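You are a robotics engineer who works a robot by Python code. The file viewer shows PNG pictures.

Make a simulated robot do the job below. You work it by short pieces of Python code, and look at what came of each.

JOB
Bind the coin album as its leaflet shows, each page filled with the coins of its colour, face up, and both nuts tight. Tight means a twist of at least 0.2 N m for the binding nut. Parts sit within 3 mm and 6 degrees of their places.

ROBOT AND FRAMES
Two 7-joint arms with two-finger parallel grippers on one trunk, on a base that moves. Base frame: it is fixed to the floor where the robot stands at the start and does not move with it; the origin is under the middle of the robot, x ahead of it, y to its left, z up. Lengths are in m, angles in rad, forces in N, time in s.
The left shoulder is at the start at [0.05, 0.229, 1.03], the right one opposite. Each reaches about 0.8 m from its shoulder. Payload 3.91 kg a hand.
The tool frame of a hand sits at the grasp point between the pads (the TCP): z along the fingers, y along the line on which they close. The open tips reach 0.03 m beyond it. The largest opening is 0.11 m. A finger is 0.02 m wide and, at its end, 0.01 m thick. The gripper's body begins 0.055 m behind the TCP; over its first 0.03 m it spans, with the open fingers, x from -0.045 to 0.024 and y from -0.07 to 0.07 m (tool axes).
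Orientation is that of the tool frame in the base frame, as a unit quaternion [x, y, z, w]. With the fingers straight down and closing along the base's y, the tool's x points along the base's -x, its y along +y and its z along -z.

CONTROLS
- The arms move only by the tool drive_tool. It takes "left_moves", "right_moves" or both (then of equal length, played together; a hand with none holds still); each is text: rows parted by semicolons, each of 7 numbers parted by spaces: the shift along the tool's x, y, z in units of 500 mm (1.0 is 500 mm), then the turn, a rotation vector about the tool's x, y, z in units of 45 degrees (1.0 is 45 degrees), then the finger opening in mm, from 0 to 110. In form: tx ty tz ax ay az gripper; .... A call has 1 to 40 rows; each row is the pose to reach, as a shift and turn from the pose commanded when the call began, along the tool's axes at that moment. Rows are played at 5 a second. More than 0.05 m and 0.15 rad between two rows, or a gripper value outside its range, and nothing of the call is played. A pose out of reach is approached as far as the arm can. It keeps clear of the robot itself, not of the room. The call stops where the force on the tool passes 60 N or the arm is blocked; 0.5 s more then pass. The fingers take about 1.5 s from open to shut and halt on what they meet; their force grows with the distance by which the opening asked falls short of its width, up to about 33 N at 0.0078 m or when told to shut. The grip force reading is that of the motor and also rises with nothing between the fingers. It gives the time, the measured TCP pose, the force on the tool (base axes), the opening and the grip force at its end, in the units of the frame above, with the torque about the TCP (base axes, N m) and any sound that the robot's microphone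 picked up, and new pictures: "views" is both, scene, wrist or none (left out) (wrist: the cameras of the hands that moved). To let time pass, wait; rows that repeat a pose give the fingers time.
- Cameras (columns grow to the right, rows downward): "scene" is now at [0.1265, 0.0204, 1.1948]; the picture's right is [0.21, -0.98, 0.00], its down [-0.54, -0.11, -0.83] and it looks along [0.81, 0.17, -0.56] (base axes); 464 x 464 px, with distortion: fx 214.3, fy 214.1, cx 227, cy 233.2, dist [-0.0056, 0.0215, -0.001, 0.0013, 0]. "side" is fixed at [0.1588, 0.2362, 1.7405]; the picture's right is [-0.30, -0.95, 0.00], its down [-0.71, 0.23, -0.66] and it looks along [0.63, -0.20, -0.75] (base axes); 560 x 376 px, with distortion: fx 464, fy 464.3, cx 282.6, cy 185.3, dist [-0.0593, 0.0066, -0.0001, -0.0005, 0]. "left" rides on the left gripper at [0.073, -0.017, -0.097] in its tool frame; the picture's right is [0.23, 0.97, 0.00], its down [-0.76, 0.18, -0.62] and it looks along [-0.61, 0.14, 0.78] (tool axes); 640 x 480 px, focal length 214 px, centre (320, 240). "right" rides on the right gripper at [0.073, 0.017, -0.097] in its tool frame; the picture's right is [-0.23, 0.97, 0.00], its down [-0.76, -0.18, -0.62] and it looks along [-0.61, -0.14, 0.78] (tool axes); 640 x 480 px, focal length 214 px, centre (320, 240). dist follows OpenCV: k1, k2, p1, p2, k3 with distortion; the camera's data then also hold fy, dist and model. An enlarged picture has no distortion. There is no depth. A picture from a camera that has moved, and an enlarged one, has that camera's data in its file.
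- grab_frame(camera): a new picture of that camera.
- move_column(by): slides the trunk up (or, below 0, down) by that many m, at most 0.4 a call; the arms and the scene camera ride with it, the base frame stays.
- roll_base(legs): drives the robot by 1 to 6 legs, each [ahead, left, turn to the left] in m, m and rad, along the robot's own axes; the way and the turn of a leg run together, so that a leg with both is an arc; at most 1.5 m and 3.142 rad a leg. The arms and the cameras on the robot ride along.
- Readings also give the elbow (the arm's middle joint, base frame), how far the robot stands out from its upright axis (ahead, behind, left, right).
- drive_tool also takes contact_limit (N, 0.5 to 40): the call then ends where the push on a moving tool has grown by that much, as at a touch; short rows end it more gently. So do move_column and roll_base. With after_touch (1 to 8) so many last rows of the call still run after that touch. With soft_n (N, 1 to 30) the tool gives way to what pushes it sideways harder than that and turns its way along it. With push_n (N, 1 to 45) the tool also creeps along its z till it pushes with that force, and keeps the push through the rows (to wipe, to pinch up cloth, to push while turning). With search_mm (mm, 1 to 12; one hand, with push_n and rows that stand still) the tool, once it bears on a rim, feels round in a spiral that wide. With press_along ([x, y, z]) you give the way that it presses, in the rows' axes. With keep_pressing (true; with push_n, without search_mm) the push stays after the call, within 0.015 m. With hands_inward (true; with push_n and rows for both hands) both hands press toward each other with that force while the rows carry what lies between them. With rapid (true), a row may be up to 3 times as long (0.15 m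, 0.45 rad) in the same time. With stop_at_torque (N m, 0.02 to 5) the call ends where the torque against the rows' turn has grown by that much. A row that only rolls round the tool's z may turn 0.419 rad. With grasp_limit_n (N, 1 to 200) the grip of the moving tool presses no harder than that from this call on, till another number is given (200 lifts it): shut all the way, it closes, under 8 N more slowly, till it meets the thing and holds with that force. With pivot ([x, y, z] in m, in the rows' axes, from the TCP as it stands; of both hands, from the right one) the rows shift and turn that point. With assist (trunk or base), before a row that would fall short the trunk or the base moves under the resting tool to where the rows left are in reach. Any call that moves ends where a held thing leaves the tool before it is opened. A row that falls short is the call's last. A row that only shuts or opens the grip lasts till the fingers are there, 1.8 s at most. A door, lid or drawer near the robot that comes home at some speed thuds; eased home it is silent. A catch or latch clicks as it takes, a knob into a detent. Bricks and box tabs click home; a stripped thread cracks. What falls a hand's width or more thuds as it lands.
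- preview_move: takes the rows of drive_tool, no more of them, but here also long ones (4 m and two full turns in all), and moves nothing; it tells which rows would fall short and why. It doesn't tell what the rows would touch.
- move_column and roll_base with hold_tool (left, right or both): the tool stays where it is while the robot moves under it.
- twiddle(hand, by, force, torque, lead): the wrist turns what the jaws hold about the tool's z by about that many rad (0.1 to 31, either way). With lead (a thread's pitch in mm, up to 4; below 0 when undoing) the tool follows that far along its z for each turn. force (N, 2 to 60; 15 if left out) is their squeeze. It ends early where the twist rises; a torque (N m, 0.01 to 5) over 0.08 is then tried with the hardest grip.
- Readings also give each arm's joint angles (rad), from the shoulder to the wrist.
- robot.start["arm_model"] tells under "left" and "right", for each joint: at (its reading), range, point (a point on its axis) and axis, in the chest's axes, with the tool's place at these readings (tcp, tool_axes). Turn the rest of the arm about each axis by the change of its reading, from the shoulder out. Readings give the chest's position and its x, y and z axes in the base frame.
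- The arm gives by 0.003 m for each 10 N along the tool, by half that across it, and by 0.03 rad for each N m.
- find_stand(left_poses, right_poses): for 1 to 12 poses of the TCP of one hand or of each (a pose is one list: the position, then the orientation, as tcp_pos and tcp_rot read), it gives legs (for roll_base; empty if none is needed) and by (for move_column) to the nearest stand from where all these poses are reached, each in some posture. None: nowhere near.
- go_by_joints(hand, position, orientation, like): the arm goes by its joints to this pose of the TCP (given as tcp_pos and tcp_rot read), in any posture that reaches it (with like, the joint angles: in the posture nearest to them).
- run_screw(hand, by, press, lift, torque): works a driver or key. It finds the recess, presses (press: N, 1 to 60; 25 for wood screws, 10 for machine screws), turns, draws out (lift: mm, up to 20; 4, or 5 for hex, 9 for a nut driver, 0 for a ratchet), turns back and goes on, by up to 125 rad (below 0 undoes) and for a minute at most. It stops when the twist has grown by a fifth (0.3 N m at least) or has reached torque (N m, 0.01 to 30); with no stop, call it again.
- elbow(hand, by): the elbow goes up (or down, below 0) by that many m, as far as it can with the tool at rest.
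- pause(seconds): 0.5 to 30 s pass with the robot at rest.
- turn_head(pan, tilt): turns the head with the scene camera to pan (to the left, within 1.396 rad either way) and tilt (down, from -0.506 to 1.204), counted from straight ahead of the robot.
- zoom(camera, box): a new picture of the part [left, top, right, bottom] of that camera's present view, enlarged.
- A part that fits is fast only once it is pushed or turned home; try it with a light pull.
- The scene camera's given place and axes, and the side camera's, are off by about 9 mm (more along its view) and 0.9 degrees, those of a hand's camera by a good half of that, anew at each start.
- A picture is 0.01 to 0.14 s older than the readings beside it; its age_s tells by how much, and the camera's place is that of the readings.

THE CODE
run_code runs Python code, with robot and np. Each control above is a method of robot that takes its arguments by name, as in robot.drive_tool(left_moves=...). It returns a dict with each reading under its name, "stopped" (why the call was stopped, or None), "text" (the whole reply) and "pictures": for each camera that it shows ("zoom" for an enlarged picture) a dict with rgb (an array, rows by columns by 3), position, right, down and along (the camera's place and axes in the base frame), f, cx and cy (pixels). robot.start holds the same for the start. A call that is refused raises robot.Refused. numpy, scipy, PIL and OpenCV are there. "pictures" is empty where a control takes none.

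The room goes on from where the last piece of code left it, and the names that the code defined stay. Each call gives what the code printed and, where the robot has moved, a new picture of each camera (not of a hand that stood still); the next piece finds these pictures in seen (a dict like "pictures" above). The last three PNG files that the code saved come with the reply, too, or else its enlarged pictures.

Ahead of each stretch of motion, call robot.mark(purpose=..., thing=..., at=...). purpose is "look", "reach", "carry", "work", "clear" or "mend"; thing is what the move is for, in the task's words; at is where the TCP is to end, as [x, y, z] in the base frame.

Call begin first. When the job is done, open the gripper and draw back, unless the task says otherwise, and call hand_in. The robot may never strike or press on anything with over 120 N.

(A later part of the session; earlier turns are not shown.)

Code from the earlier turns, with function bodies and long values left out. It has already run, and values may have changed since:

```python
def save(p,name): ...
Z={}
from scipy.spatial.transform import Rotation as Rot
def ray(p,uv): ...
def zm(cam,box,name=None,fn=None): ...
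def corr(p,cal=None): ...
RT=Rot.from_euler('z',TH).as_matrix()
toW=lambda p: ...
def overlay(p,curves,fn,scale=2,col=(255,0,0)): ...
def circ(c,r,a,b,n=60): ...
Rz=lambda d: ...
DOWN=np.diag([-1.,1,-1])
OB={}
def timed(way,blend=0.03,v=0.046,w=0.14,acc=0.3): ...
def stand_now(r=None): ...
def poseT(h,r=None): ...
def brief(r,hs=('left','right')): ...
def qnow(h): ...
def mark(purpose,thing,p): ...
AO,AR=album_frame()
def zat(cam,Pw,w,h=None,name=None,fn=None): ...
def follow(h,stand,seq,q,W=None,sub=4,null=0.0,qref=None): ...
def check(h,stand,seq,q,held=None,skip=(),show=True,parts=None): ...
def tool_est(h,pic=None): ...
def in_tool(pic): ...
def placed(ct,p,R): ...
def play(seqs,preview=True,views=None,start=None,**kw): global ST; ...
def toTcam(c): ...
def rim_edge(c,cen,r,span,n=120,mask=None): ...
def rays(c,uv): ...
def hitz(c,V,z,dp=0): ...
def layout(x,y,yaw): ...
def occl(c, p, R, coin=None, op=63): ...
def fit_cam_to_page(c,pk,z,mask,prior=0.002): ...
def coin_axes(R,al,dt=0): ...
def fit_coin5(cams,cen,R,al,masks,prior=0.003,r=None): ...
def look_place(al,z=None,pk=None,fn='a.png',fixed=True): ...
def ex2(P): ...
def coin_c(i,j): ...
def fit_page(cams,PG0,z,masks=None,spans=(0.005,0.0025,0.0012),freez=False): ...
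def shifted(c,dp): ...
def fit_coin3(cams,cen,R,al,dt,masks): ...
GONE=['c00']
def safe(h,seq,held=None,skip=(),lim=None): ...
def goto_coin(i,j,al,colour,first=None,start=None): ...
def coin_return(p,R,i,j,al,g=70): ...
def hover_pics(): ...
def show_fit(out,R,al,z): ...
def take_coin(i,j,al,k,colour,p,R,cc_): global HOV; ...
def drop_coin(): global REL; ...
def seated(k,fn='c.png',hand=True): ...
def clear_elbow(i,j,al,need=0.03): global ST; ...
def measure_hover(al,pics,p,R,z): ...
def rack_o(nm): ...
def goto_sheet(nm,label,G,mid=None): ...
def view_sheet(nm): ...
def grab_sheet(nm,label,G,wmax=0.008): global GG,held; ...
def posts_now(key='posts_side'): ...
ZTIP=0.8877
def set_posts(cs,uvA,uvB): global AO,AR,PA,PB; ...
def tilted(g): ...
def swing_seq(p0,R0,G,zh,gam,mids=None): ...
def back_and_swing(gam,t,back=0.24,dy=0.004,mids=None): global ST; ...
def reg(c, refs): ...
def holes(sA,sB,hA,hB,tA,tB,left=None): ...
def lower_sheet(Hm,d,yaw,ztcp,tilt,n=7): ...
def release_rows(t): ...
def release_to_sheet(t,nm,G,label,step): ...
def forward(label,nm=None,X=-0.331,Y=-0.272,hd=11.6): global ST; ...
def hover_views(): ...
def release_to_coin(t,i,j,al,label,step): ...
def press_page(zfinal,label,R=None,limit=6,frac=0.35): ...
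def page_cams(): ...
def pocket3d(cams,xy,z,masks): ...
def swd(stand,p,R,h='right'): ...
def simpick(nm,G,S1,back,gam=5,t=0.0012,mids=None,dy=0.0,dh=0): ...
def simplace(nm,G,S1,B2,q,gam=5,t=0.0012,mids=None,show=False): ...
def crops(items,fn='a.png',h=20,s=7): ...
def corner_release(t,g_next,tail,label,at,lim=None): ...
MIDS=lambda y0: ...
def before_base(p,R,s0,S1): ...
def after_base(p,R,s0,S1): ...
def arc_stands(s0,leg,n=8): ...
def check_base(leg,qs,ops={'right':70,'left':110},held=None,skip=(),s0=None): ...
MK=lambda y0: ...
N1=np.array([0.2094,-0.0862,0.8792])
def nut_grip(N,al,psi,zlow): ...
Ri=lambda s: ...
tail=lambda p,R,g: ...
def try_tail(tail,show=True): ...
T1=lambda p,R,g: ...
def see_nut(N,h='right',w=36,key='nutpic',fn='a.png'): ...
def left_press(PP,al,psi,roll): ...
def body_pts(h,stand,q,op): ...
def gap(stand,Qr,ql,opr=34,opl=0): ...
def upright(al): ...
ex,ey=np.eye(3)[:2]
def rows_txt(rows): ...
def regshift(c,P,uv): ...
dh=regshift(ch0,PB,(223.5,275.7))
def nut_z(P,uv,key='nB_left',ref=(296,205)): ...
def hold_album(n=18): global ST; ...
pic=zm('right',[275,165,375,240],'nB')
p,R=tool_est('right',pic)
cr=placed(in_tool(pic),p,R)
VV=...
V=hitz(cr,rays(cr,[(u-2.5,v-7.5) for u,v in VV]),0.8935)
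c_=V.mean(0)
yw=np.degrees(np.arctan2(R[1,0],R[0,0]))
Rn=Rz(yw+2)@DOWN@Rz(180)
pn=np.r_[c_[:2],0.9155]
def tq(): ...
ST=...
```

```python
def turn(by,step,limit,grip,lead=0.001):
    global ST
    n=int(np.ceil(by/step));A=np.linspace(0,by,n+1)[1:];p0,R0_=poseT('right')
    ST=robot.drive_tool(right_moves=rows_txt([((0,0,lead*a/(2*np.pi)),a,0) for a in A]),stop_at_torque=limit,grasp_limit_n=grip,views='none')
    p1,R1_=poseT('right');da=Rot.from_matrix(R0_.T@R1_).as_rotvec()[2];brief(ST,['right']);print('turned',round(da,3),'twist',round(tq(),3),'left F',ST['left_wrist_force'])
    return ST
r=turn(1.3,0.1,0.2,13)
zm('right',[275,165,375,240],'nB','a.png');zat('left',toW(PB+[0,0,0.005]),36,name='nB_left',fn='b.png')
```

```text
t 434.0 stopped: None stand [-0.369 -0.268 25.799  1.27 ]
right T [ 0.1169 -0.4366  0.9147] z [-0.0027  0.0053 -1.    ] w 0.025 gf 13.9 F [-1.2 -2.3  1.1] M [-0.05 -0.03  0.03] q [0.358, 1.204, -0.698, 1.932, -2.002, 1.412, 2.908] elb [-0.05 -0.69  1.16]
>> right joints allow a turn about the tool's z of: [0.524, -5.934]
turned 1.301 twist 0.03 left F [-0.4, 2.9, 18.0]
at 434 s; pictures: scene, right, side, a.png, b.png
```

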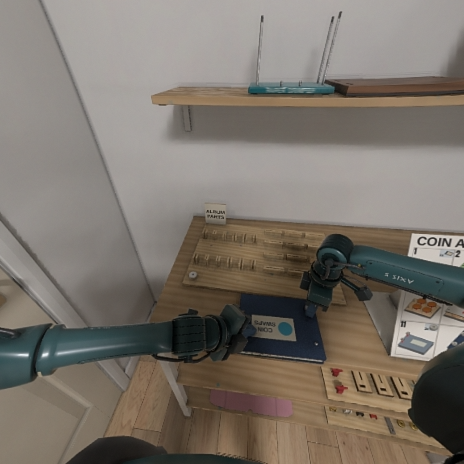

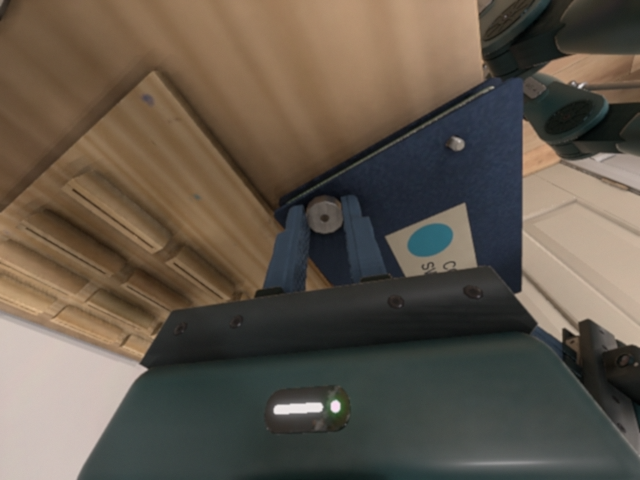

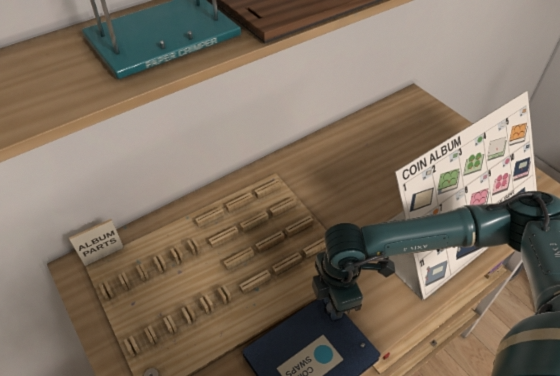

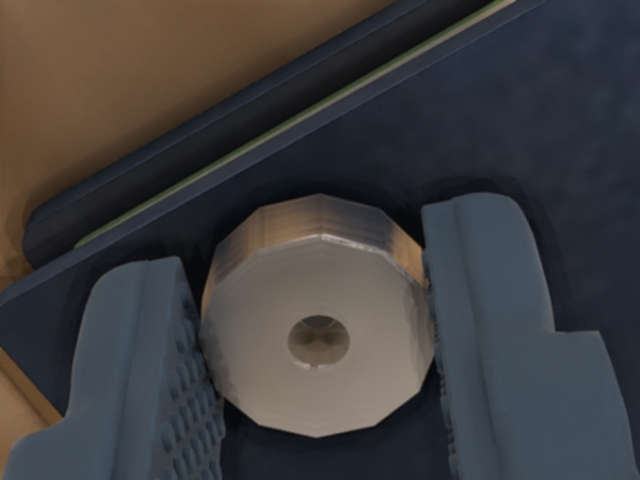

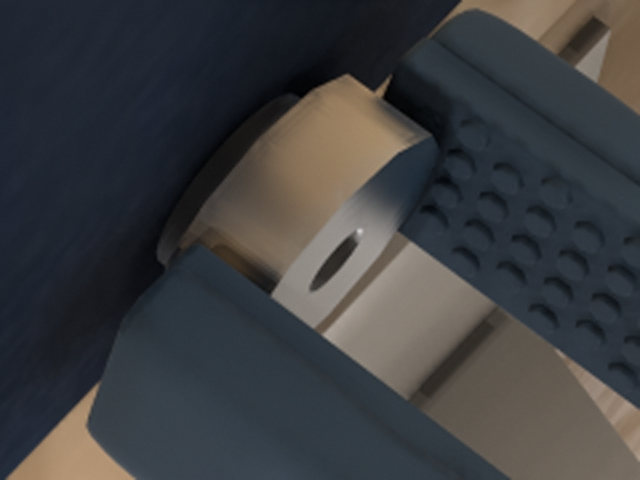

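```python
def z_on_axis(c,P,uv):
    o,v=ray(c,uv);s=((P-o)[:2]@v[:2])/(v[:2]@v[:2]);return np.round((o+s*v-P)*1000,2)
print('left now',nut_z(PB,(336,260)))
c=shifted(toTcam(corr(Z['nB_scene'])),dh);print('head at 425 s',z_on_axis(c,PB,(245,234)))
c=toTcam(corr(Z['thr']));c=shifted(c,regshift(c,PB,(376,258)));overlay(c,[circ(PB-[0,0,z_],0.0038,ex,ey) for z_ in (0.006,)]+[circ(PB,0.002,ex,ey)],'a.png',scale=2)
pic=Z['nB'];p,R=tool_est('right',pic);cr=placed(in_tool(pic),p,R)
pic=zm('right',[250,110,490,290],'wide','b.png');cw=placed(in_tool(pic),p,R)
zat('left',toW(PB-[0,0,0.004]),20,name='gapl',fn='c.png')
```

```text
left now [-1.9  -0.61  6.  ]
head at 425 s [-0.41 -0.78  6.6 ]
at 434 s; pictures: a.png, b.png, c.png
```

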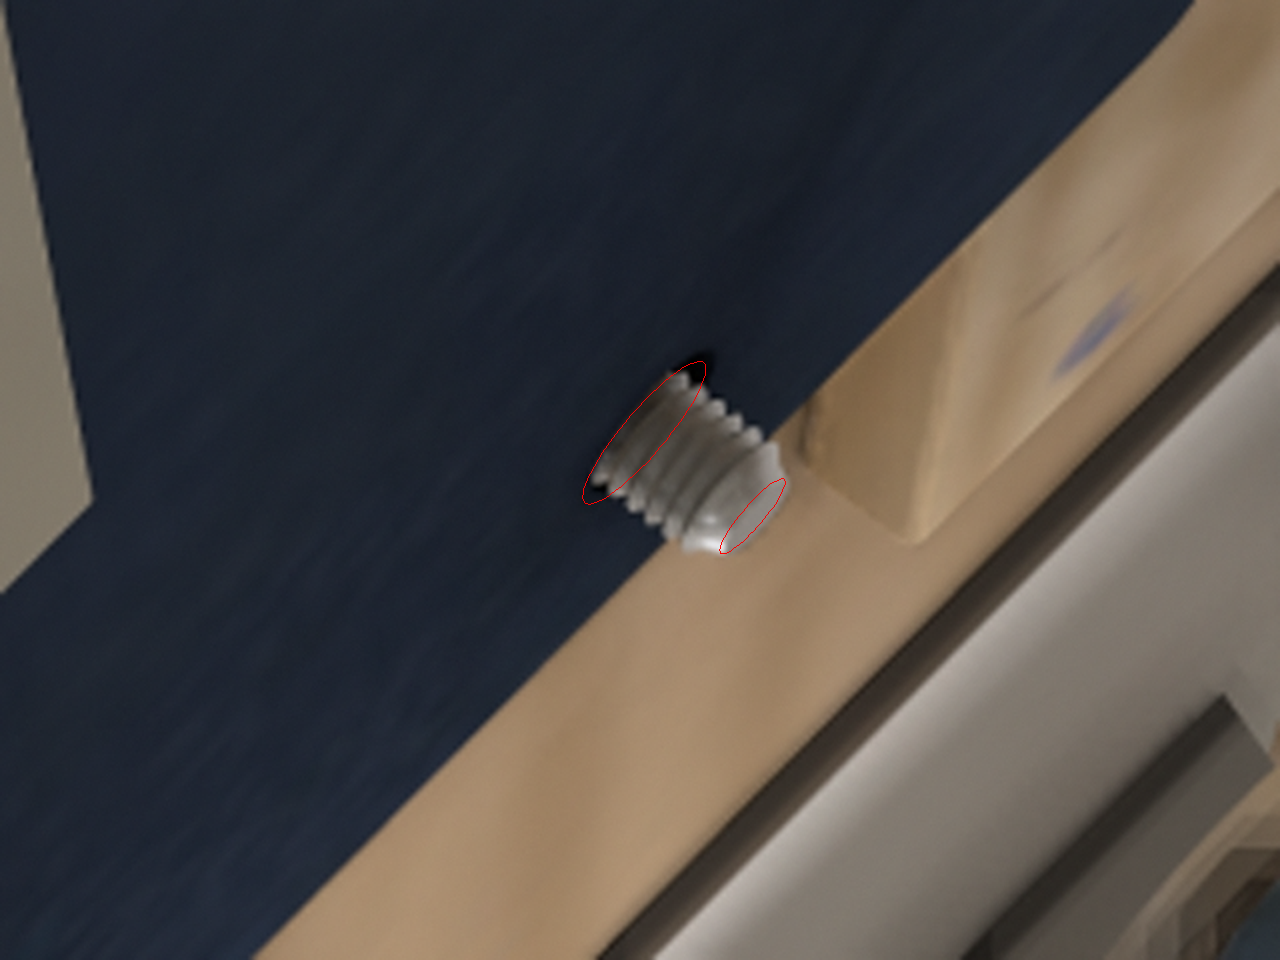

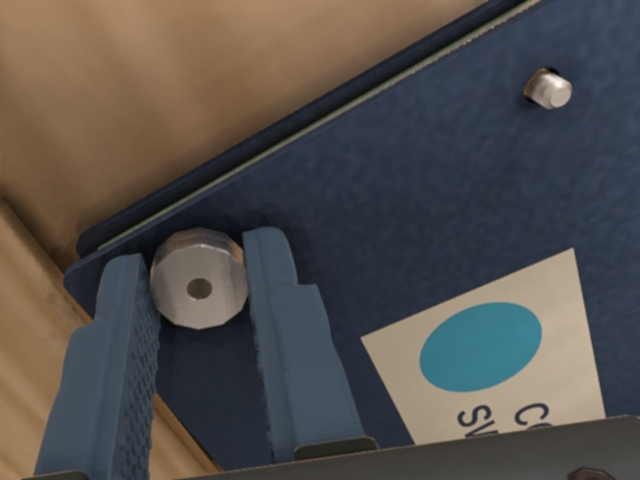

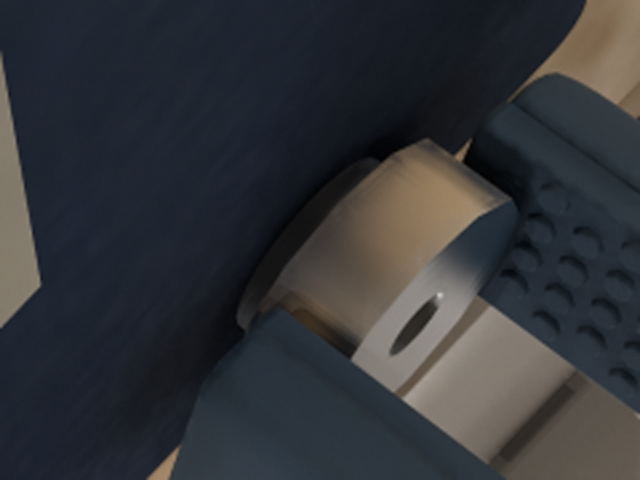

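```python
def rewind(by,grip,shift=(0,0,0),op=35):
    global ST
    n=int(np.ceil((by-0.3)/0.41));A=np.r_[0.15,np.linspace(0.15,by-0.15,n+1)[1:],by];s=np.array(shift,float)
    rows=[((0,0,0),0,op)]+[(s,-a,op) for a in A]+[(s,-by,op),(s,-by,0)]
    txt=rows_txt(rows);t=robot.preview_move(right_moves=txt)['text']
    if 'every row is in reach' not in t: print(t);return None
    ST=robot.drive_tool(right_moves=txt,grasp_limit_n=grip,views='none');brief(ST,['right']);return ST
mark('work','nut',np.r_[PB[:2],0.9145])
r=rewind(np.pi*9/6,13)
if r is not None and not ST['stopped'] and 0.021<ST['right_gripper_width']<0.027:
    r=turn(4.65,0.16,0.2,13);print([l for l in ST['text'].split('\n') if not l.startswith(('left_','right_'))][:4])
zm('right',[275,165,375,240],'nB','a.png');zat('left',toW(PB+[0,0,0.005]),36,name='nB_left',fn='b.png')
```

```text
t 438.5 stopped: None stand [-0.369 -0.268 25.791  1.27 ]
right T [ 0.117  -0.4365  0.9147] z [ 0.0006  0.0019 -1.    ] w 0.0251 gf 12.8 F [ 0.2 -0.4  0.8] M [-0.12 -0.01  0.01] q [0.609, 1.274, -1.012, 1.932, -1.941, 1.312, -1.756] elb [-0.03 -0.69  1.19]
>> right joints allow a turn about the tool's z of: [5.236, -1.222]
t 444.8 stopped: None stand [-0.369 -0.268 25.791  1.27 ]
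right T [ 0.1168 -0.4386  0.9153] z [-0.0025 -0.0037 -1.    ] w 0.0237 gf 11.0 F [-0.9 -2.5  1.8] M [-0.03  0.03  0.06] q [0.367, 1.201, -0.709, 1.929, -2.009, 1.417, 2.852] elb [-0.04 -0.68  1.16]
>> right joints allow a turn about the tool's z of: [0.175, -5.934]
turned -1.631 twist 0.06 left F [0.1, 2.0, 18.0]
['t: 444.8', "right joints allow a turn about the tool's z of: [0.175, -5.934]", 'trunk travel left (down, up): [-0.493, 0.01]', 'robot x, y, heading: [0.0197, 0.009, 0.772]']
at 445 s; pictures: scene, right, side, a.png, b.png
```

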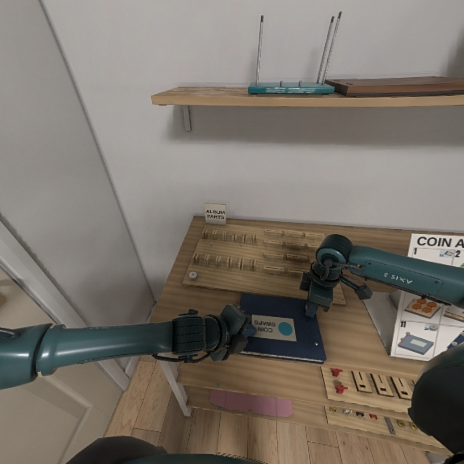

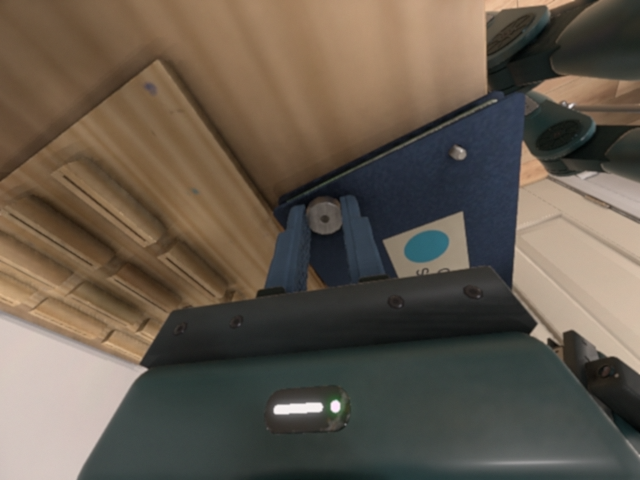

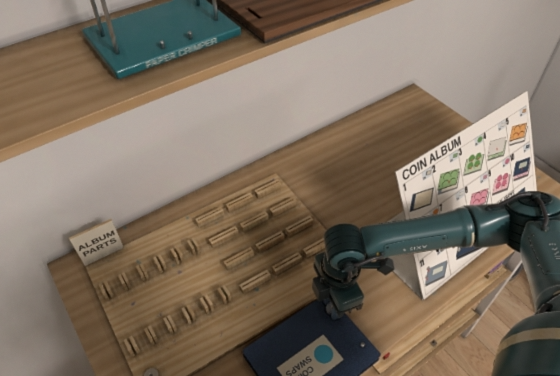

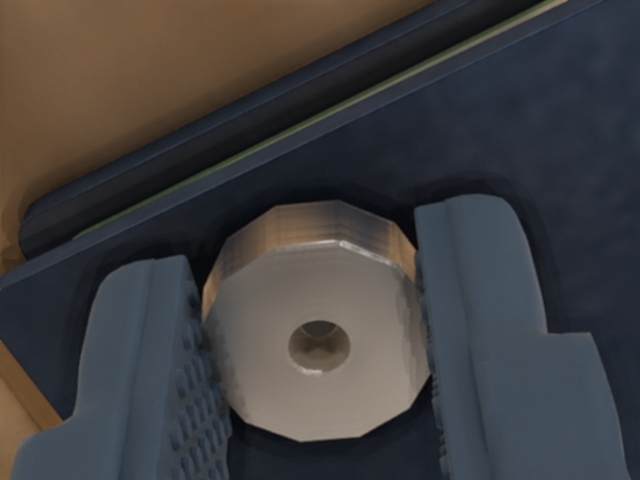

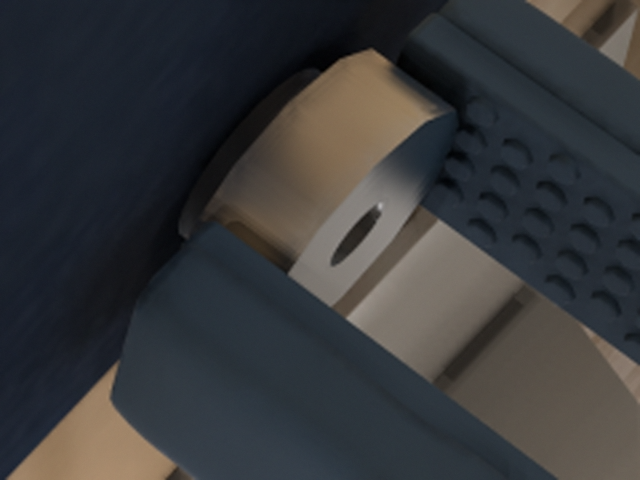

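```python
zm('right',[305,200,345,230],'bore0','b.png')
r=turn(0.15,0.02,0.25,200);print([l for l in ST['text'].split('\n') if not l.startswith(('left_','right_'))][:4])
zm('right',[275,165,375,240],'nB','a.png');zat('left',toW(PB-[0,0,0.002]),20,name='gapl',fn='c.png')
```

```text
t 446.7 stopped: None stand [-0.369 -0.268 25.799  1.27 ]
right T [ 0.1168 -0.4386  0.9152] z [-0.001  -0.0026 -1.    ] w 0.0233 gf 31.4 F [-0.6 -2.7  0.8] M [-0.22  0.05  0.07] q [0.353, 1.197, -0.691, 1.93, -2.011, 1.419, 2.995] elb [-0.05 -0.68  1.16]
>> right joints allow a turn about the tool's z of: [0.0, -5.934]
turned 0.146 twist 0.07 left F [-0.3, 1.9, 18.7]
['t: 446.7', "right joints allow a turn about the tool's z of: [0.0, -5.934]", 'trunk travel left (down, up): [-0.493, 0.01]', 'robot x, y, heading: [0.0198, 0.009, 0.772]']
at 447 s; pictures: scene, right, side, b.png, a.png, c.png
```

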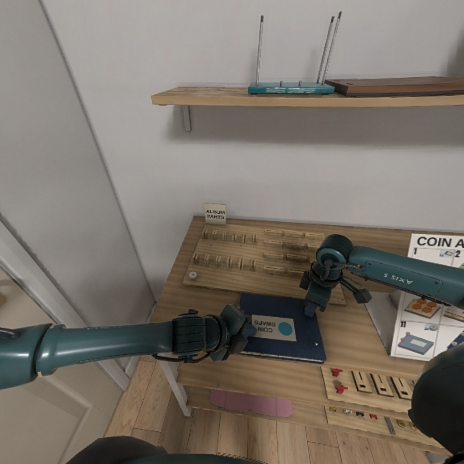

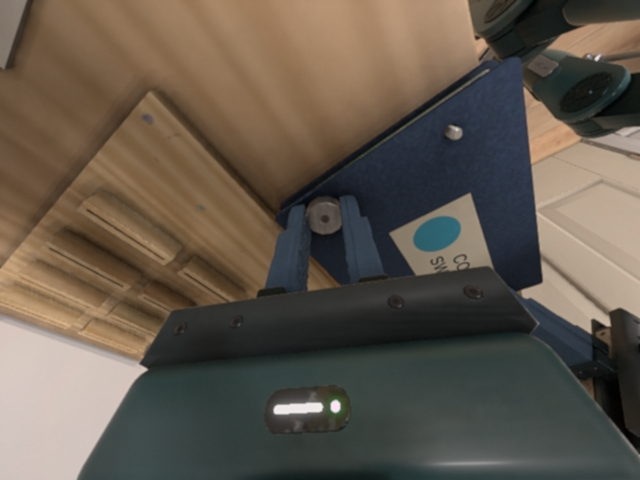

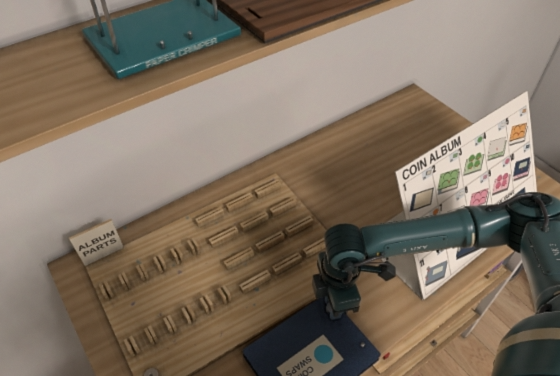

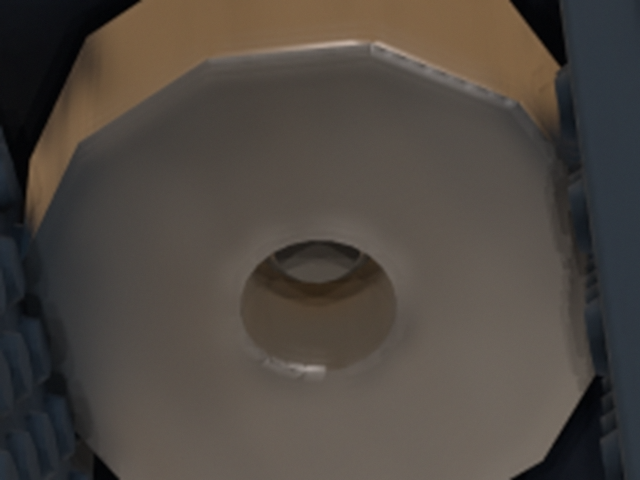

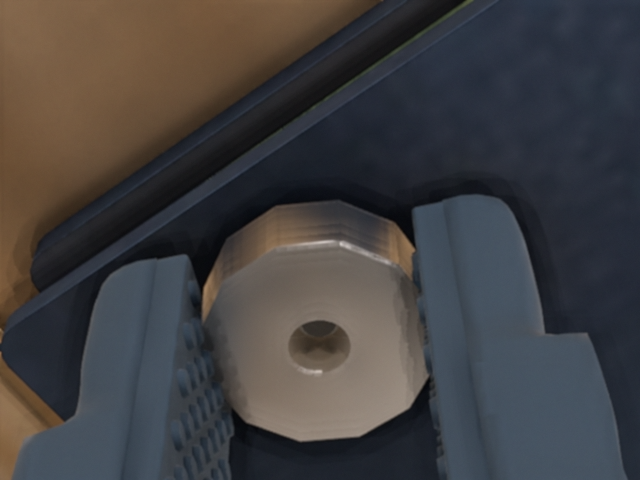

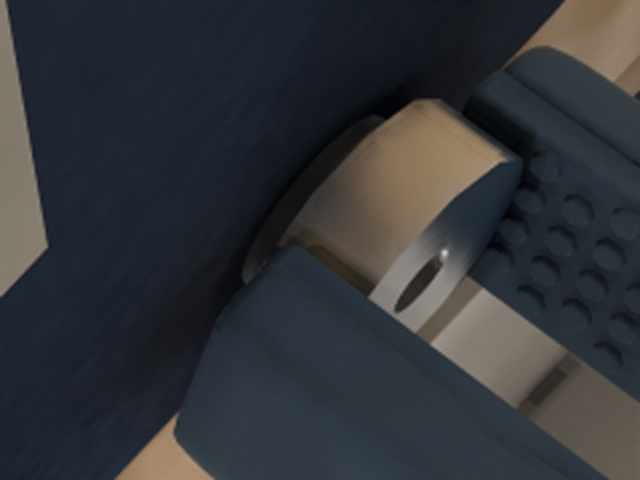

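```python
def bore_depth(pic,cen,edge,r=0.002,zt=0.0222):
    c=in_tool(pic);c0=hitz(c,rays(c,[cen]),zt)[0];o,v=ray(c,edge)
    s=np.linspace(0.12,0.17,5001);P=o+s[:,None]*v/np.linalg.norm(v);d=np.linalg.norm(P[:,:2]-c0[:2],axis=1);i=np.where(d<r)[0]
    return np.round((P[i[0],2]-zt)*1000,2),np.round(c0*1000,1)
print(bore_depth(Z['bore0'],(319,305.5),(318,281)))
c=in_tool(Z['bore0']);V=hitz(c,rays(c,[(241,307),(398,304),(318,240),(320,371)]),0.0222);print(np.linalg.norm(V[0]-V[1]),np.linalg.norm(V[2]-V[3]))
pic=Z['bore0'];c0=hitz(c,rays(c,[(319,305.5)]),0.0222)[0]
overlay(c,[circ(c0+[0,0,d_],0.002,ex,ey) for d_ in (0.005,0.006)]+[circ(c0,0.0032,ex,ey)],'a.png',scale=2)
zat('scene',toW(np.array([0.07,-0.44,0.872])),70,fn='b.png');zat('side',toW(np.array([0.07,-0.44,0.872])),90,fn='c.png')
```

```text
(np.float64(-1.14), array([-0.4,  0.1, 22.2]))
0.006755483669341225 0.006725695083318979
at 447 s; pictures: a.png, b.png, c.png
```

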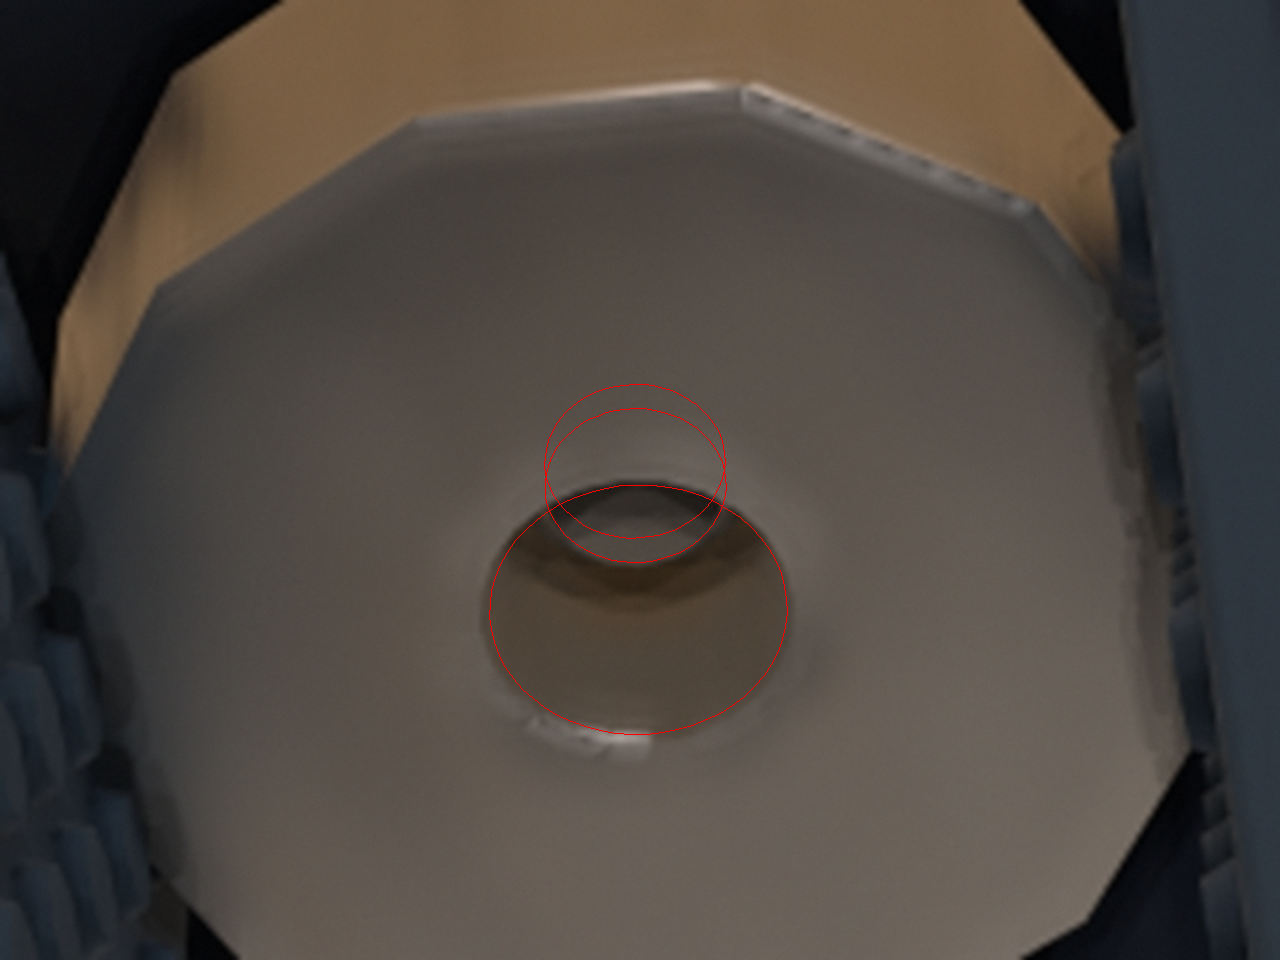

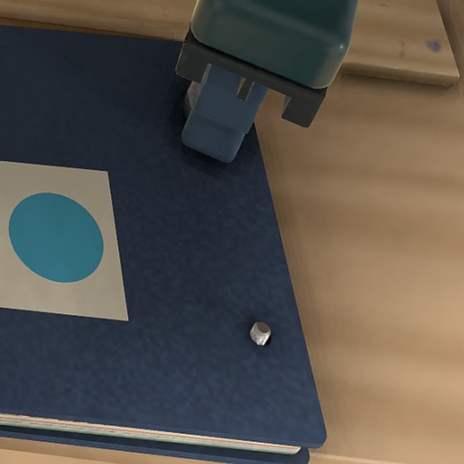

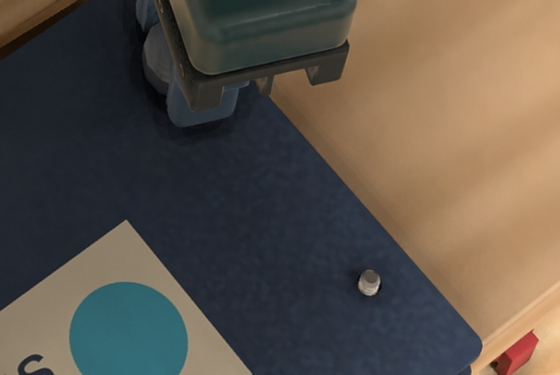

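```python
cs=posts_now();crops([('posts_side',(400.2,287.3))],'b.png',h=30,s=6)
p,R=tool_est('right');sh=R.T@np.array([-0.0002,-0.0004,0])
r=rewind(np.pi*1.5,16,shift=sh)
if r is not None and not ST['stopped'] and 0.021<ST['right_gripper_width']<0.027:
    r=turn(4.6,0.14,0.2,16);print([l for l in ST['text'].split('\n') if not l.startswith(('left_','right_'))][:4])
zm('right',[305,200,345,230],'bore1','a.png');zat('left',toW(PB-[0,0,0.002]),20,name='gapl',fn='c.png')
```

```text
t 451.2 stopped: None stand [-0.369 -0.268 25.799  1.27 ]
right T [ 0.1172 -0.4382  0.9154] z [-0.0037  0.0014 -1.    ] w 0.0233 gf 16.1 F [ 1.6 -0.1  0.9] M [-0.01  0.08  0.  ] q [0.602, 1.272, -1.007, 1.929, -1.944, 1.314, -1.67] elb [-0.03 -0.68  1.19]
>> right joints allow a turn about the tool's z of: [4.712, -1.222]
t 459.8 stopped: stopped in row 29 (right hand): the torque grew by the amount asked; the commanded pose is now the measured one stand [-0.369 -0.267 25.808  1.27 ]
right T [ 0.1161 -0.4377  0.9147] z [-0.0016  0.0013 -1.    ] w 0.0235 gf 13.8 F [-1.7  0.3 -0.6] M [-0.03  0.01  0.06] q [0.424, 1.225, -0.787, 1.93, -1.986, 1.382, 2.086] elb [-0.04 -0.68  1.17]
>> right joints allow a turn about the tool's z of: [0.873, -5.061]
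>> stopped in row 29 (right hand): the torque grew by the amount asked; the commanded pose is now the measured one
turned -2.499 twist 0.06 left F [-0.4, 2.5, 18.9]
['t: 459.8', "right joints allow a turn about the tool's z of: [0.873, -5.061]", 'trunk travel left (down, up): [-0.492, 0.011]', 'robot x, y, heading: [0.0197, 0.0091, 0.772]']
at 460 s; pictures: scene, right, side, b.png, a.png, c.png
```

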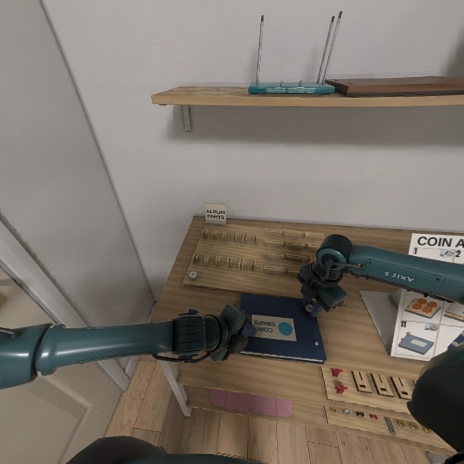

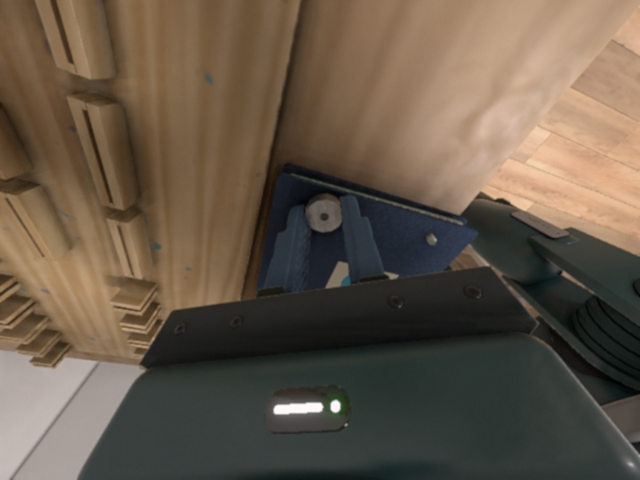

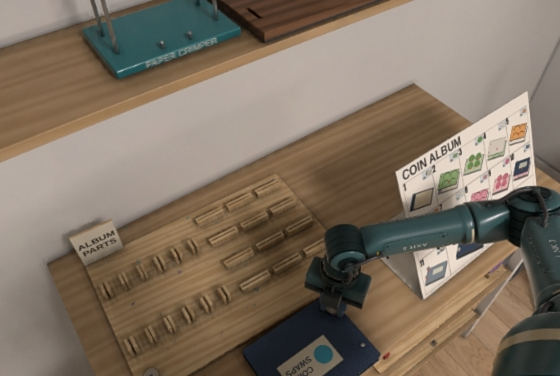

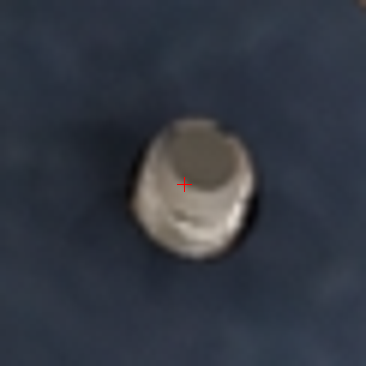

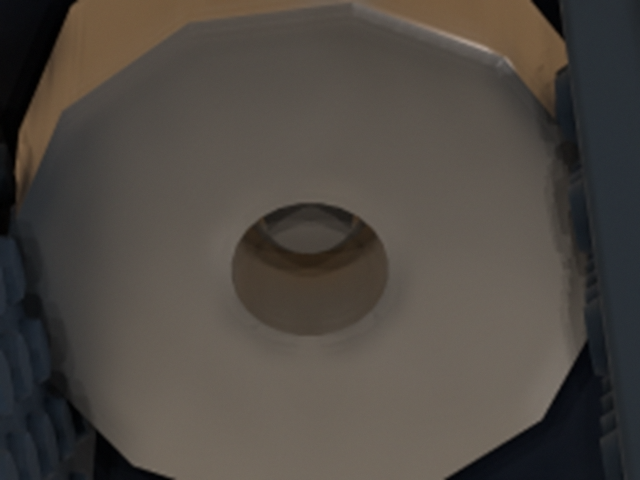

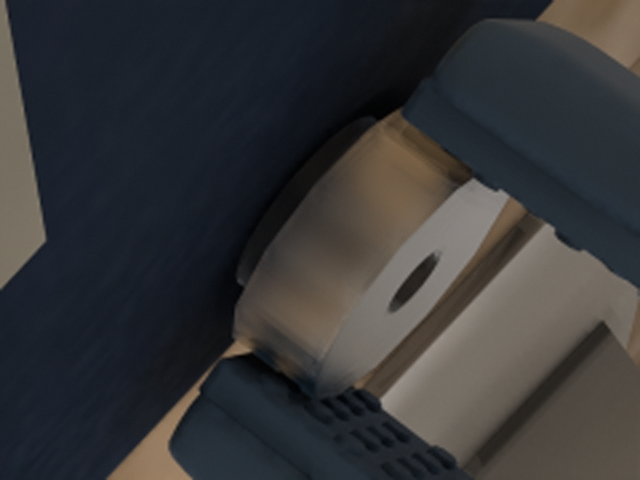

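```python
r=turn(0.24,0.03,0.30,200);print([l for l in ST['text'].split('\n') if not l.startswith(('left_','right_'))][:3], ST['right_wrist_torque'])
zm('right',[305,200,345,230],'bore2','a.png')
```

```text
t 460.6 stopped: stopped in row 2 (right hand): the torque grew by the amount asked; the commanded pose is now the measured one stand [-0.369 -0.268 25.791  1.27 ]
right T [ 0.1162 -0.4378  0.9147] z [-0.0007 -0.0072 -1.    ] w 0.0233 gf 32.1 F [-1.2 -1.2  1. ] M [0.03 0.02 0.04] q [0.428, 1.222, -0.787, 1.932, -1.995, 1.393, 2.094] elb [-0.04 -0.68  1.17]
>> right joints allow a turn about the tool's z of: [0.873, -5.061]
>> stopped in row 2 (right hand): the torque grew by the amount asked; the commanded pose is now the measured one
turned 0.002 twist 0.04 left F [-0.8, 3.9, 18.8]
['t: 460.6', "right joints allow a turn about the tool's z of: [0.873, -5.061]", 'trunk travel left (down, up): [-0.492, 0.011]'] [0.02, 0.03, 0.04]
at 461 s; pictures: scene, side, a.png
```

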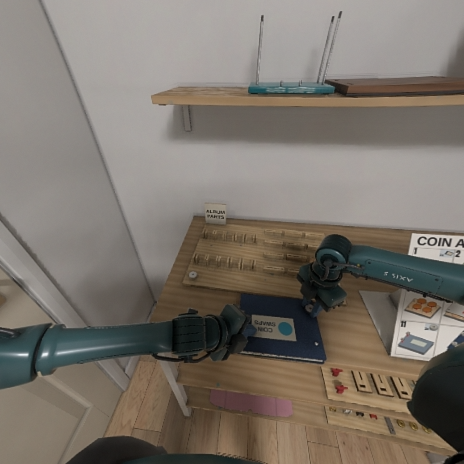

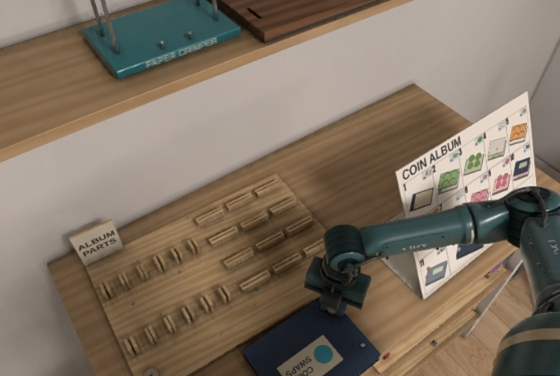

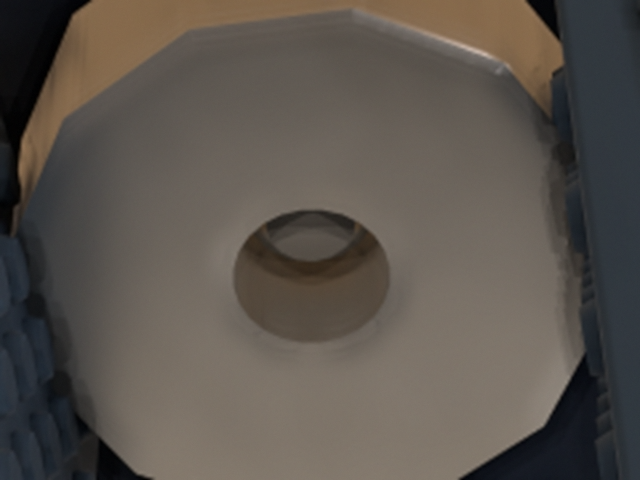

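```python
def steady(by,n=3):
    global ST
    p0,R0_=poseT('right');q0=ST['right_joint angles'][6]
    ST=robot.drive_tool(right_moves=rows_txt([((0,0,0),a,0) for a in list(np.linspace(0,by,n+1)[1:])+[by]]),views='none')
    print('asked',by,'q7 moved',round(ST['right_joint angles'][6]-q0,3),'twist',round(tq(),3),ST['right_wrist_torque'],'F',ST['right_wrist_force'],'w',ST['right_gripper_width'],ST['stopped'],[l for l in ST['text'].split('\n') if 'sound' in l or 'crack' in l or 'heard' in l]);return tq()
t1=steady(0.011)
```

```text
asked 0.011 q7 moved 0.007 twist 0.41 [-0.04, 0.01, 0.41] F [2.2, -0.8, 0.4] w 0.0234 None []
at 461 s; pictures: scene, side
```

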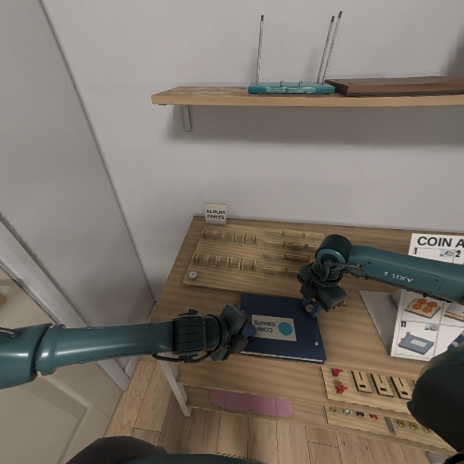

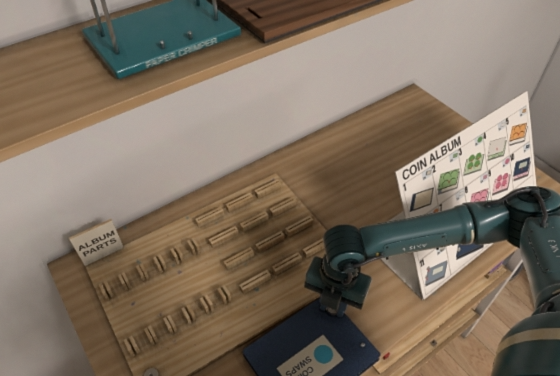

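```python
p,R=tool_est('right');s0=stand_now();ps0=np.degrees(np.arctan2(R[1,0],R[0,0]));print(ps0)
UP=lambda ps:Rz(ps)@DOWN@Rz(180)
OB['posts']=(np.r_[AO[:2],0.875],(0.004,0.049,0.0127),AR);OB['nutB']=(np.r_[PB[:2]+[0,-0.002],0.887],(0.013,0.013,0.006),np.eye(3))
ps1=ps0+115;h1=np.r_[N1[:2],0.935]
way=[(p,R,38),(p+[0,0,0.03],UP(ps0+5),38,0.7),(np.array([0.215,-0.33,0.955]),UP(ps0+50),38),(h1+[0.005,-0.02,0.015],UP(ps1-6),38),(h1,UP(ps1),38)]
seq=[(p,R,38)]+timed(way,blend=0.02)
Q=follow('right',s0,seq,qnow('right'));g_=gap(s0,Q,qnow('left'),opr=38);print(g_,np.round(Q[-1],2))
ok=safe('right',seq[3:],lim={'arm':0.04})
ps2=ps1+110;ha=np.r_[PA[:2],0.947];n1p=np.r_[N1[:2],0.9011]
s3=timed([(h1,UP(ps1),38),(n1p,UP(ps1),38),(n1p+[0.005,0,0.04],UP(ps1+5),24),(np.array([0.215,-0.34,0.96]),UP(ps1+65),24),(ha+[0.03,0,0.005],UP(ps2-8),24),(ha,UP(ps2),24),(ha-[0,0,0.033],UP(ps2),24)],blend=0.02)
Q3=follow('right',s0,s3,Q[-1]);print(gap(s0,Q3,qnow('left'),opr=30),np.round(Q3[-1],2));check('right',s0,s3,Q[-1],skip=GONE+['posts'])
if ok and g_.min()>30:
    mark('reach','nut',n1p);r=play({'right':seq},start={'right':(p,R)},views='none')
    if r is not None:
        brief(ST,['right','left']);p,R,c=see_nut(N1,w=45);zat('scene',toW(PB),40,fn='b.png');cs=posts_now();save(Z['posts_side'],'c.png')
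```

```text
-59.86121008596462
[130 131 132 130 125 120 119 122 123 114 111 113 104  95  92  92  92  90  89] [ 1.18  0.08 -1.18  0.71 -2.09  1.49  0.06]
16 rows; err 0.0; marg 0.36 j6@6; fing 24 nutB@0; body 102 slots@15; cam 89 leaflet@0; wrist 137 leaflet@0; arm 84 leaflet@4 | elb [ 0.04 -0.33  1.16]
[ 87  85  87  88  98  87  95  86  95 121 105  84  73  65  68  74  66  66  66] [ 0.74  1.41 -1.34  2.24 -2.06  1.2  -1.52]
19 rows; err 0.0; marg 0.22 j4@16; fing 7 album@18; body 80 slots@1; cam 112 slots@1; wrist 131 slots@1; arm 88 leaflet@9 | elb [-0.05 -0.7   1.22]
t 465.9 stopped: None stand [-0.369 -0.267 25.791  1.27 ]
right T [ 0.214  -0.088   0.9355] z [-0.0057 -0.0019 -1.    ] w 0.0384 gf 0.0 F [ 0.2 -0.4  0.7] M [ 0.02 -0.01  0.01] q [1.187, 0.07, -1.185, 0.668, -2.073, 1.484, 0.045] elb [ 0.04 -0.33  1.16]
left T [ 0.0269 -0.2664  0.9079] z [ 0.4558 -0.5707 -0.6831] w 0.0002 gf 23.1 F [-1.2  3.4 19.1] M [-0.09 -0.3   0.03] q [1.147, 0.122, -1.881, 1.632, -2.494, 0.511, 2.34] elb [-0.18  0.1   1.14]
>> right joints allow a turn about the tool's z of: [2.967, -2.967]
at 466 s; pictures: scene, right, side, a.png, b.png, c.png
```

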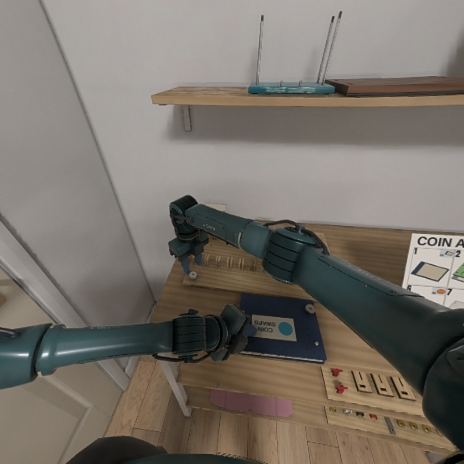

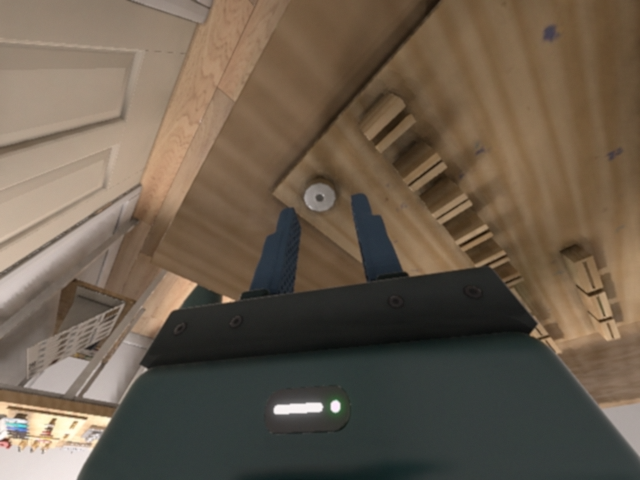

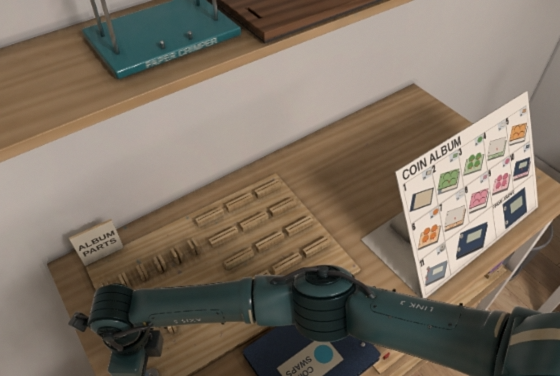

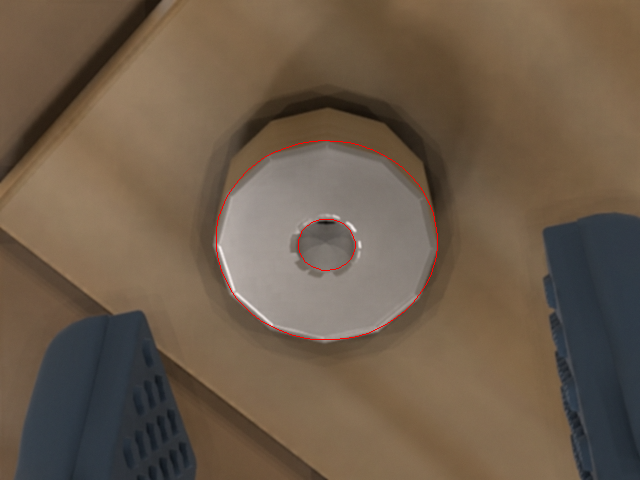

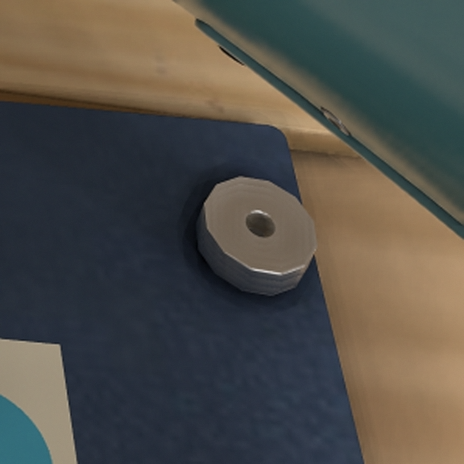

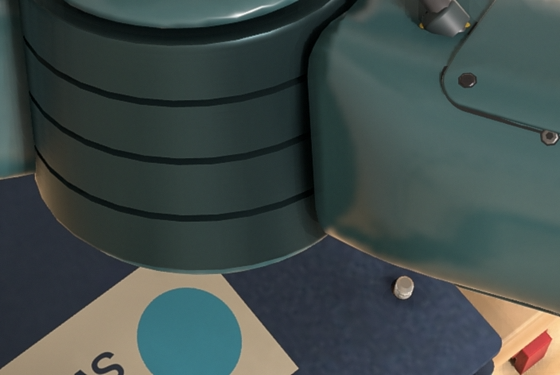

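```python
N1=hitz(c,rays(c,[(326.5,245)]),0.8792)[0];print(N1)
PA_new=hitz(cs,rays(cs,[(404,282.3)]),ZTIP)[0];print(PA_new-PA);PA=PA_new
n1p=np.r_[N1[:2],0.9008];R1=UP(ps1)
seq=timed([(p,R,38),(n1p+[0,0,0.014],R1,38,0.3),(n1p,R1,38,0.2)],blend=0.004)
mark('reach','nut',n1p);r=play({'right':seq},start={'right':(p,R)},views='none');brief(ST,['right'])
p,R,c=see_nut(N1,w=50);print(p-n1p)
```

```text
[ 0.2094 -0.0862  0.8792]
[ 0.0006 -0.0023  0.    ]
t 467.0 stopped: None stand [-0.369 -0.268 25.799  1.27 ]
right T [ 0.2098 -0.0862  0.8999] z [ 0.0038  0.0013 -1.    ] w 0.0384 gf 0.1 F [ 0.1  1.1 -0.6] M [ 0.01  0.02 -0.01] q [1.15, 0.03, -1.206, 0.586, -2.087, 1.401, 0.012] elb [ 0.03 -0.32  1.15]
>> right joints allow a turn about the tool's z of: [3.142, -2.967]
[ 0.0004  0.0008 -0.0002]
at 467 s; pictures: scene, right, side, a.png
```

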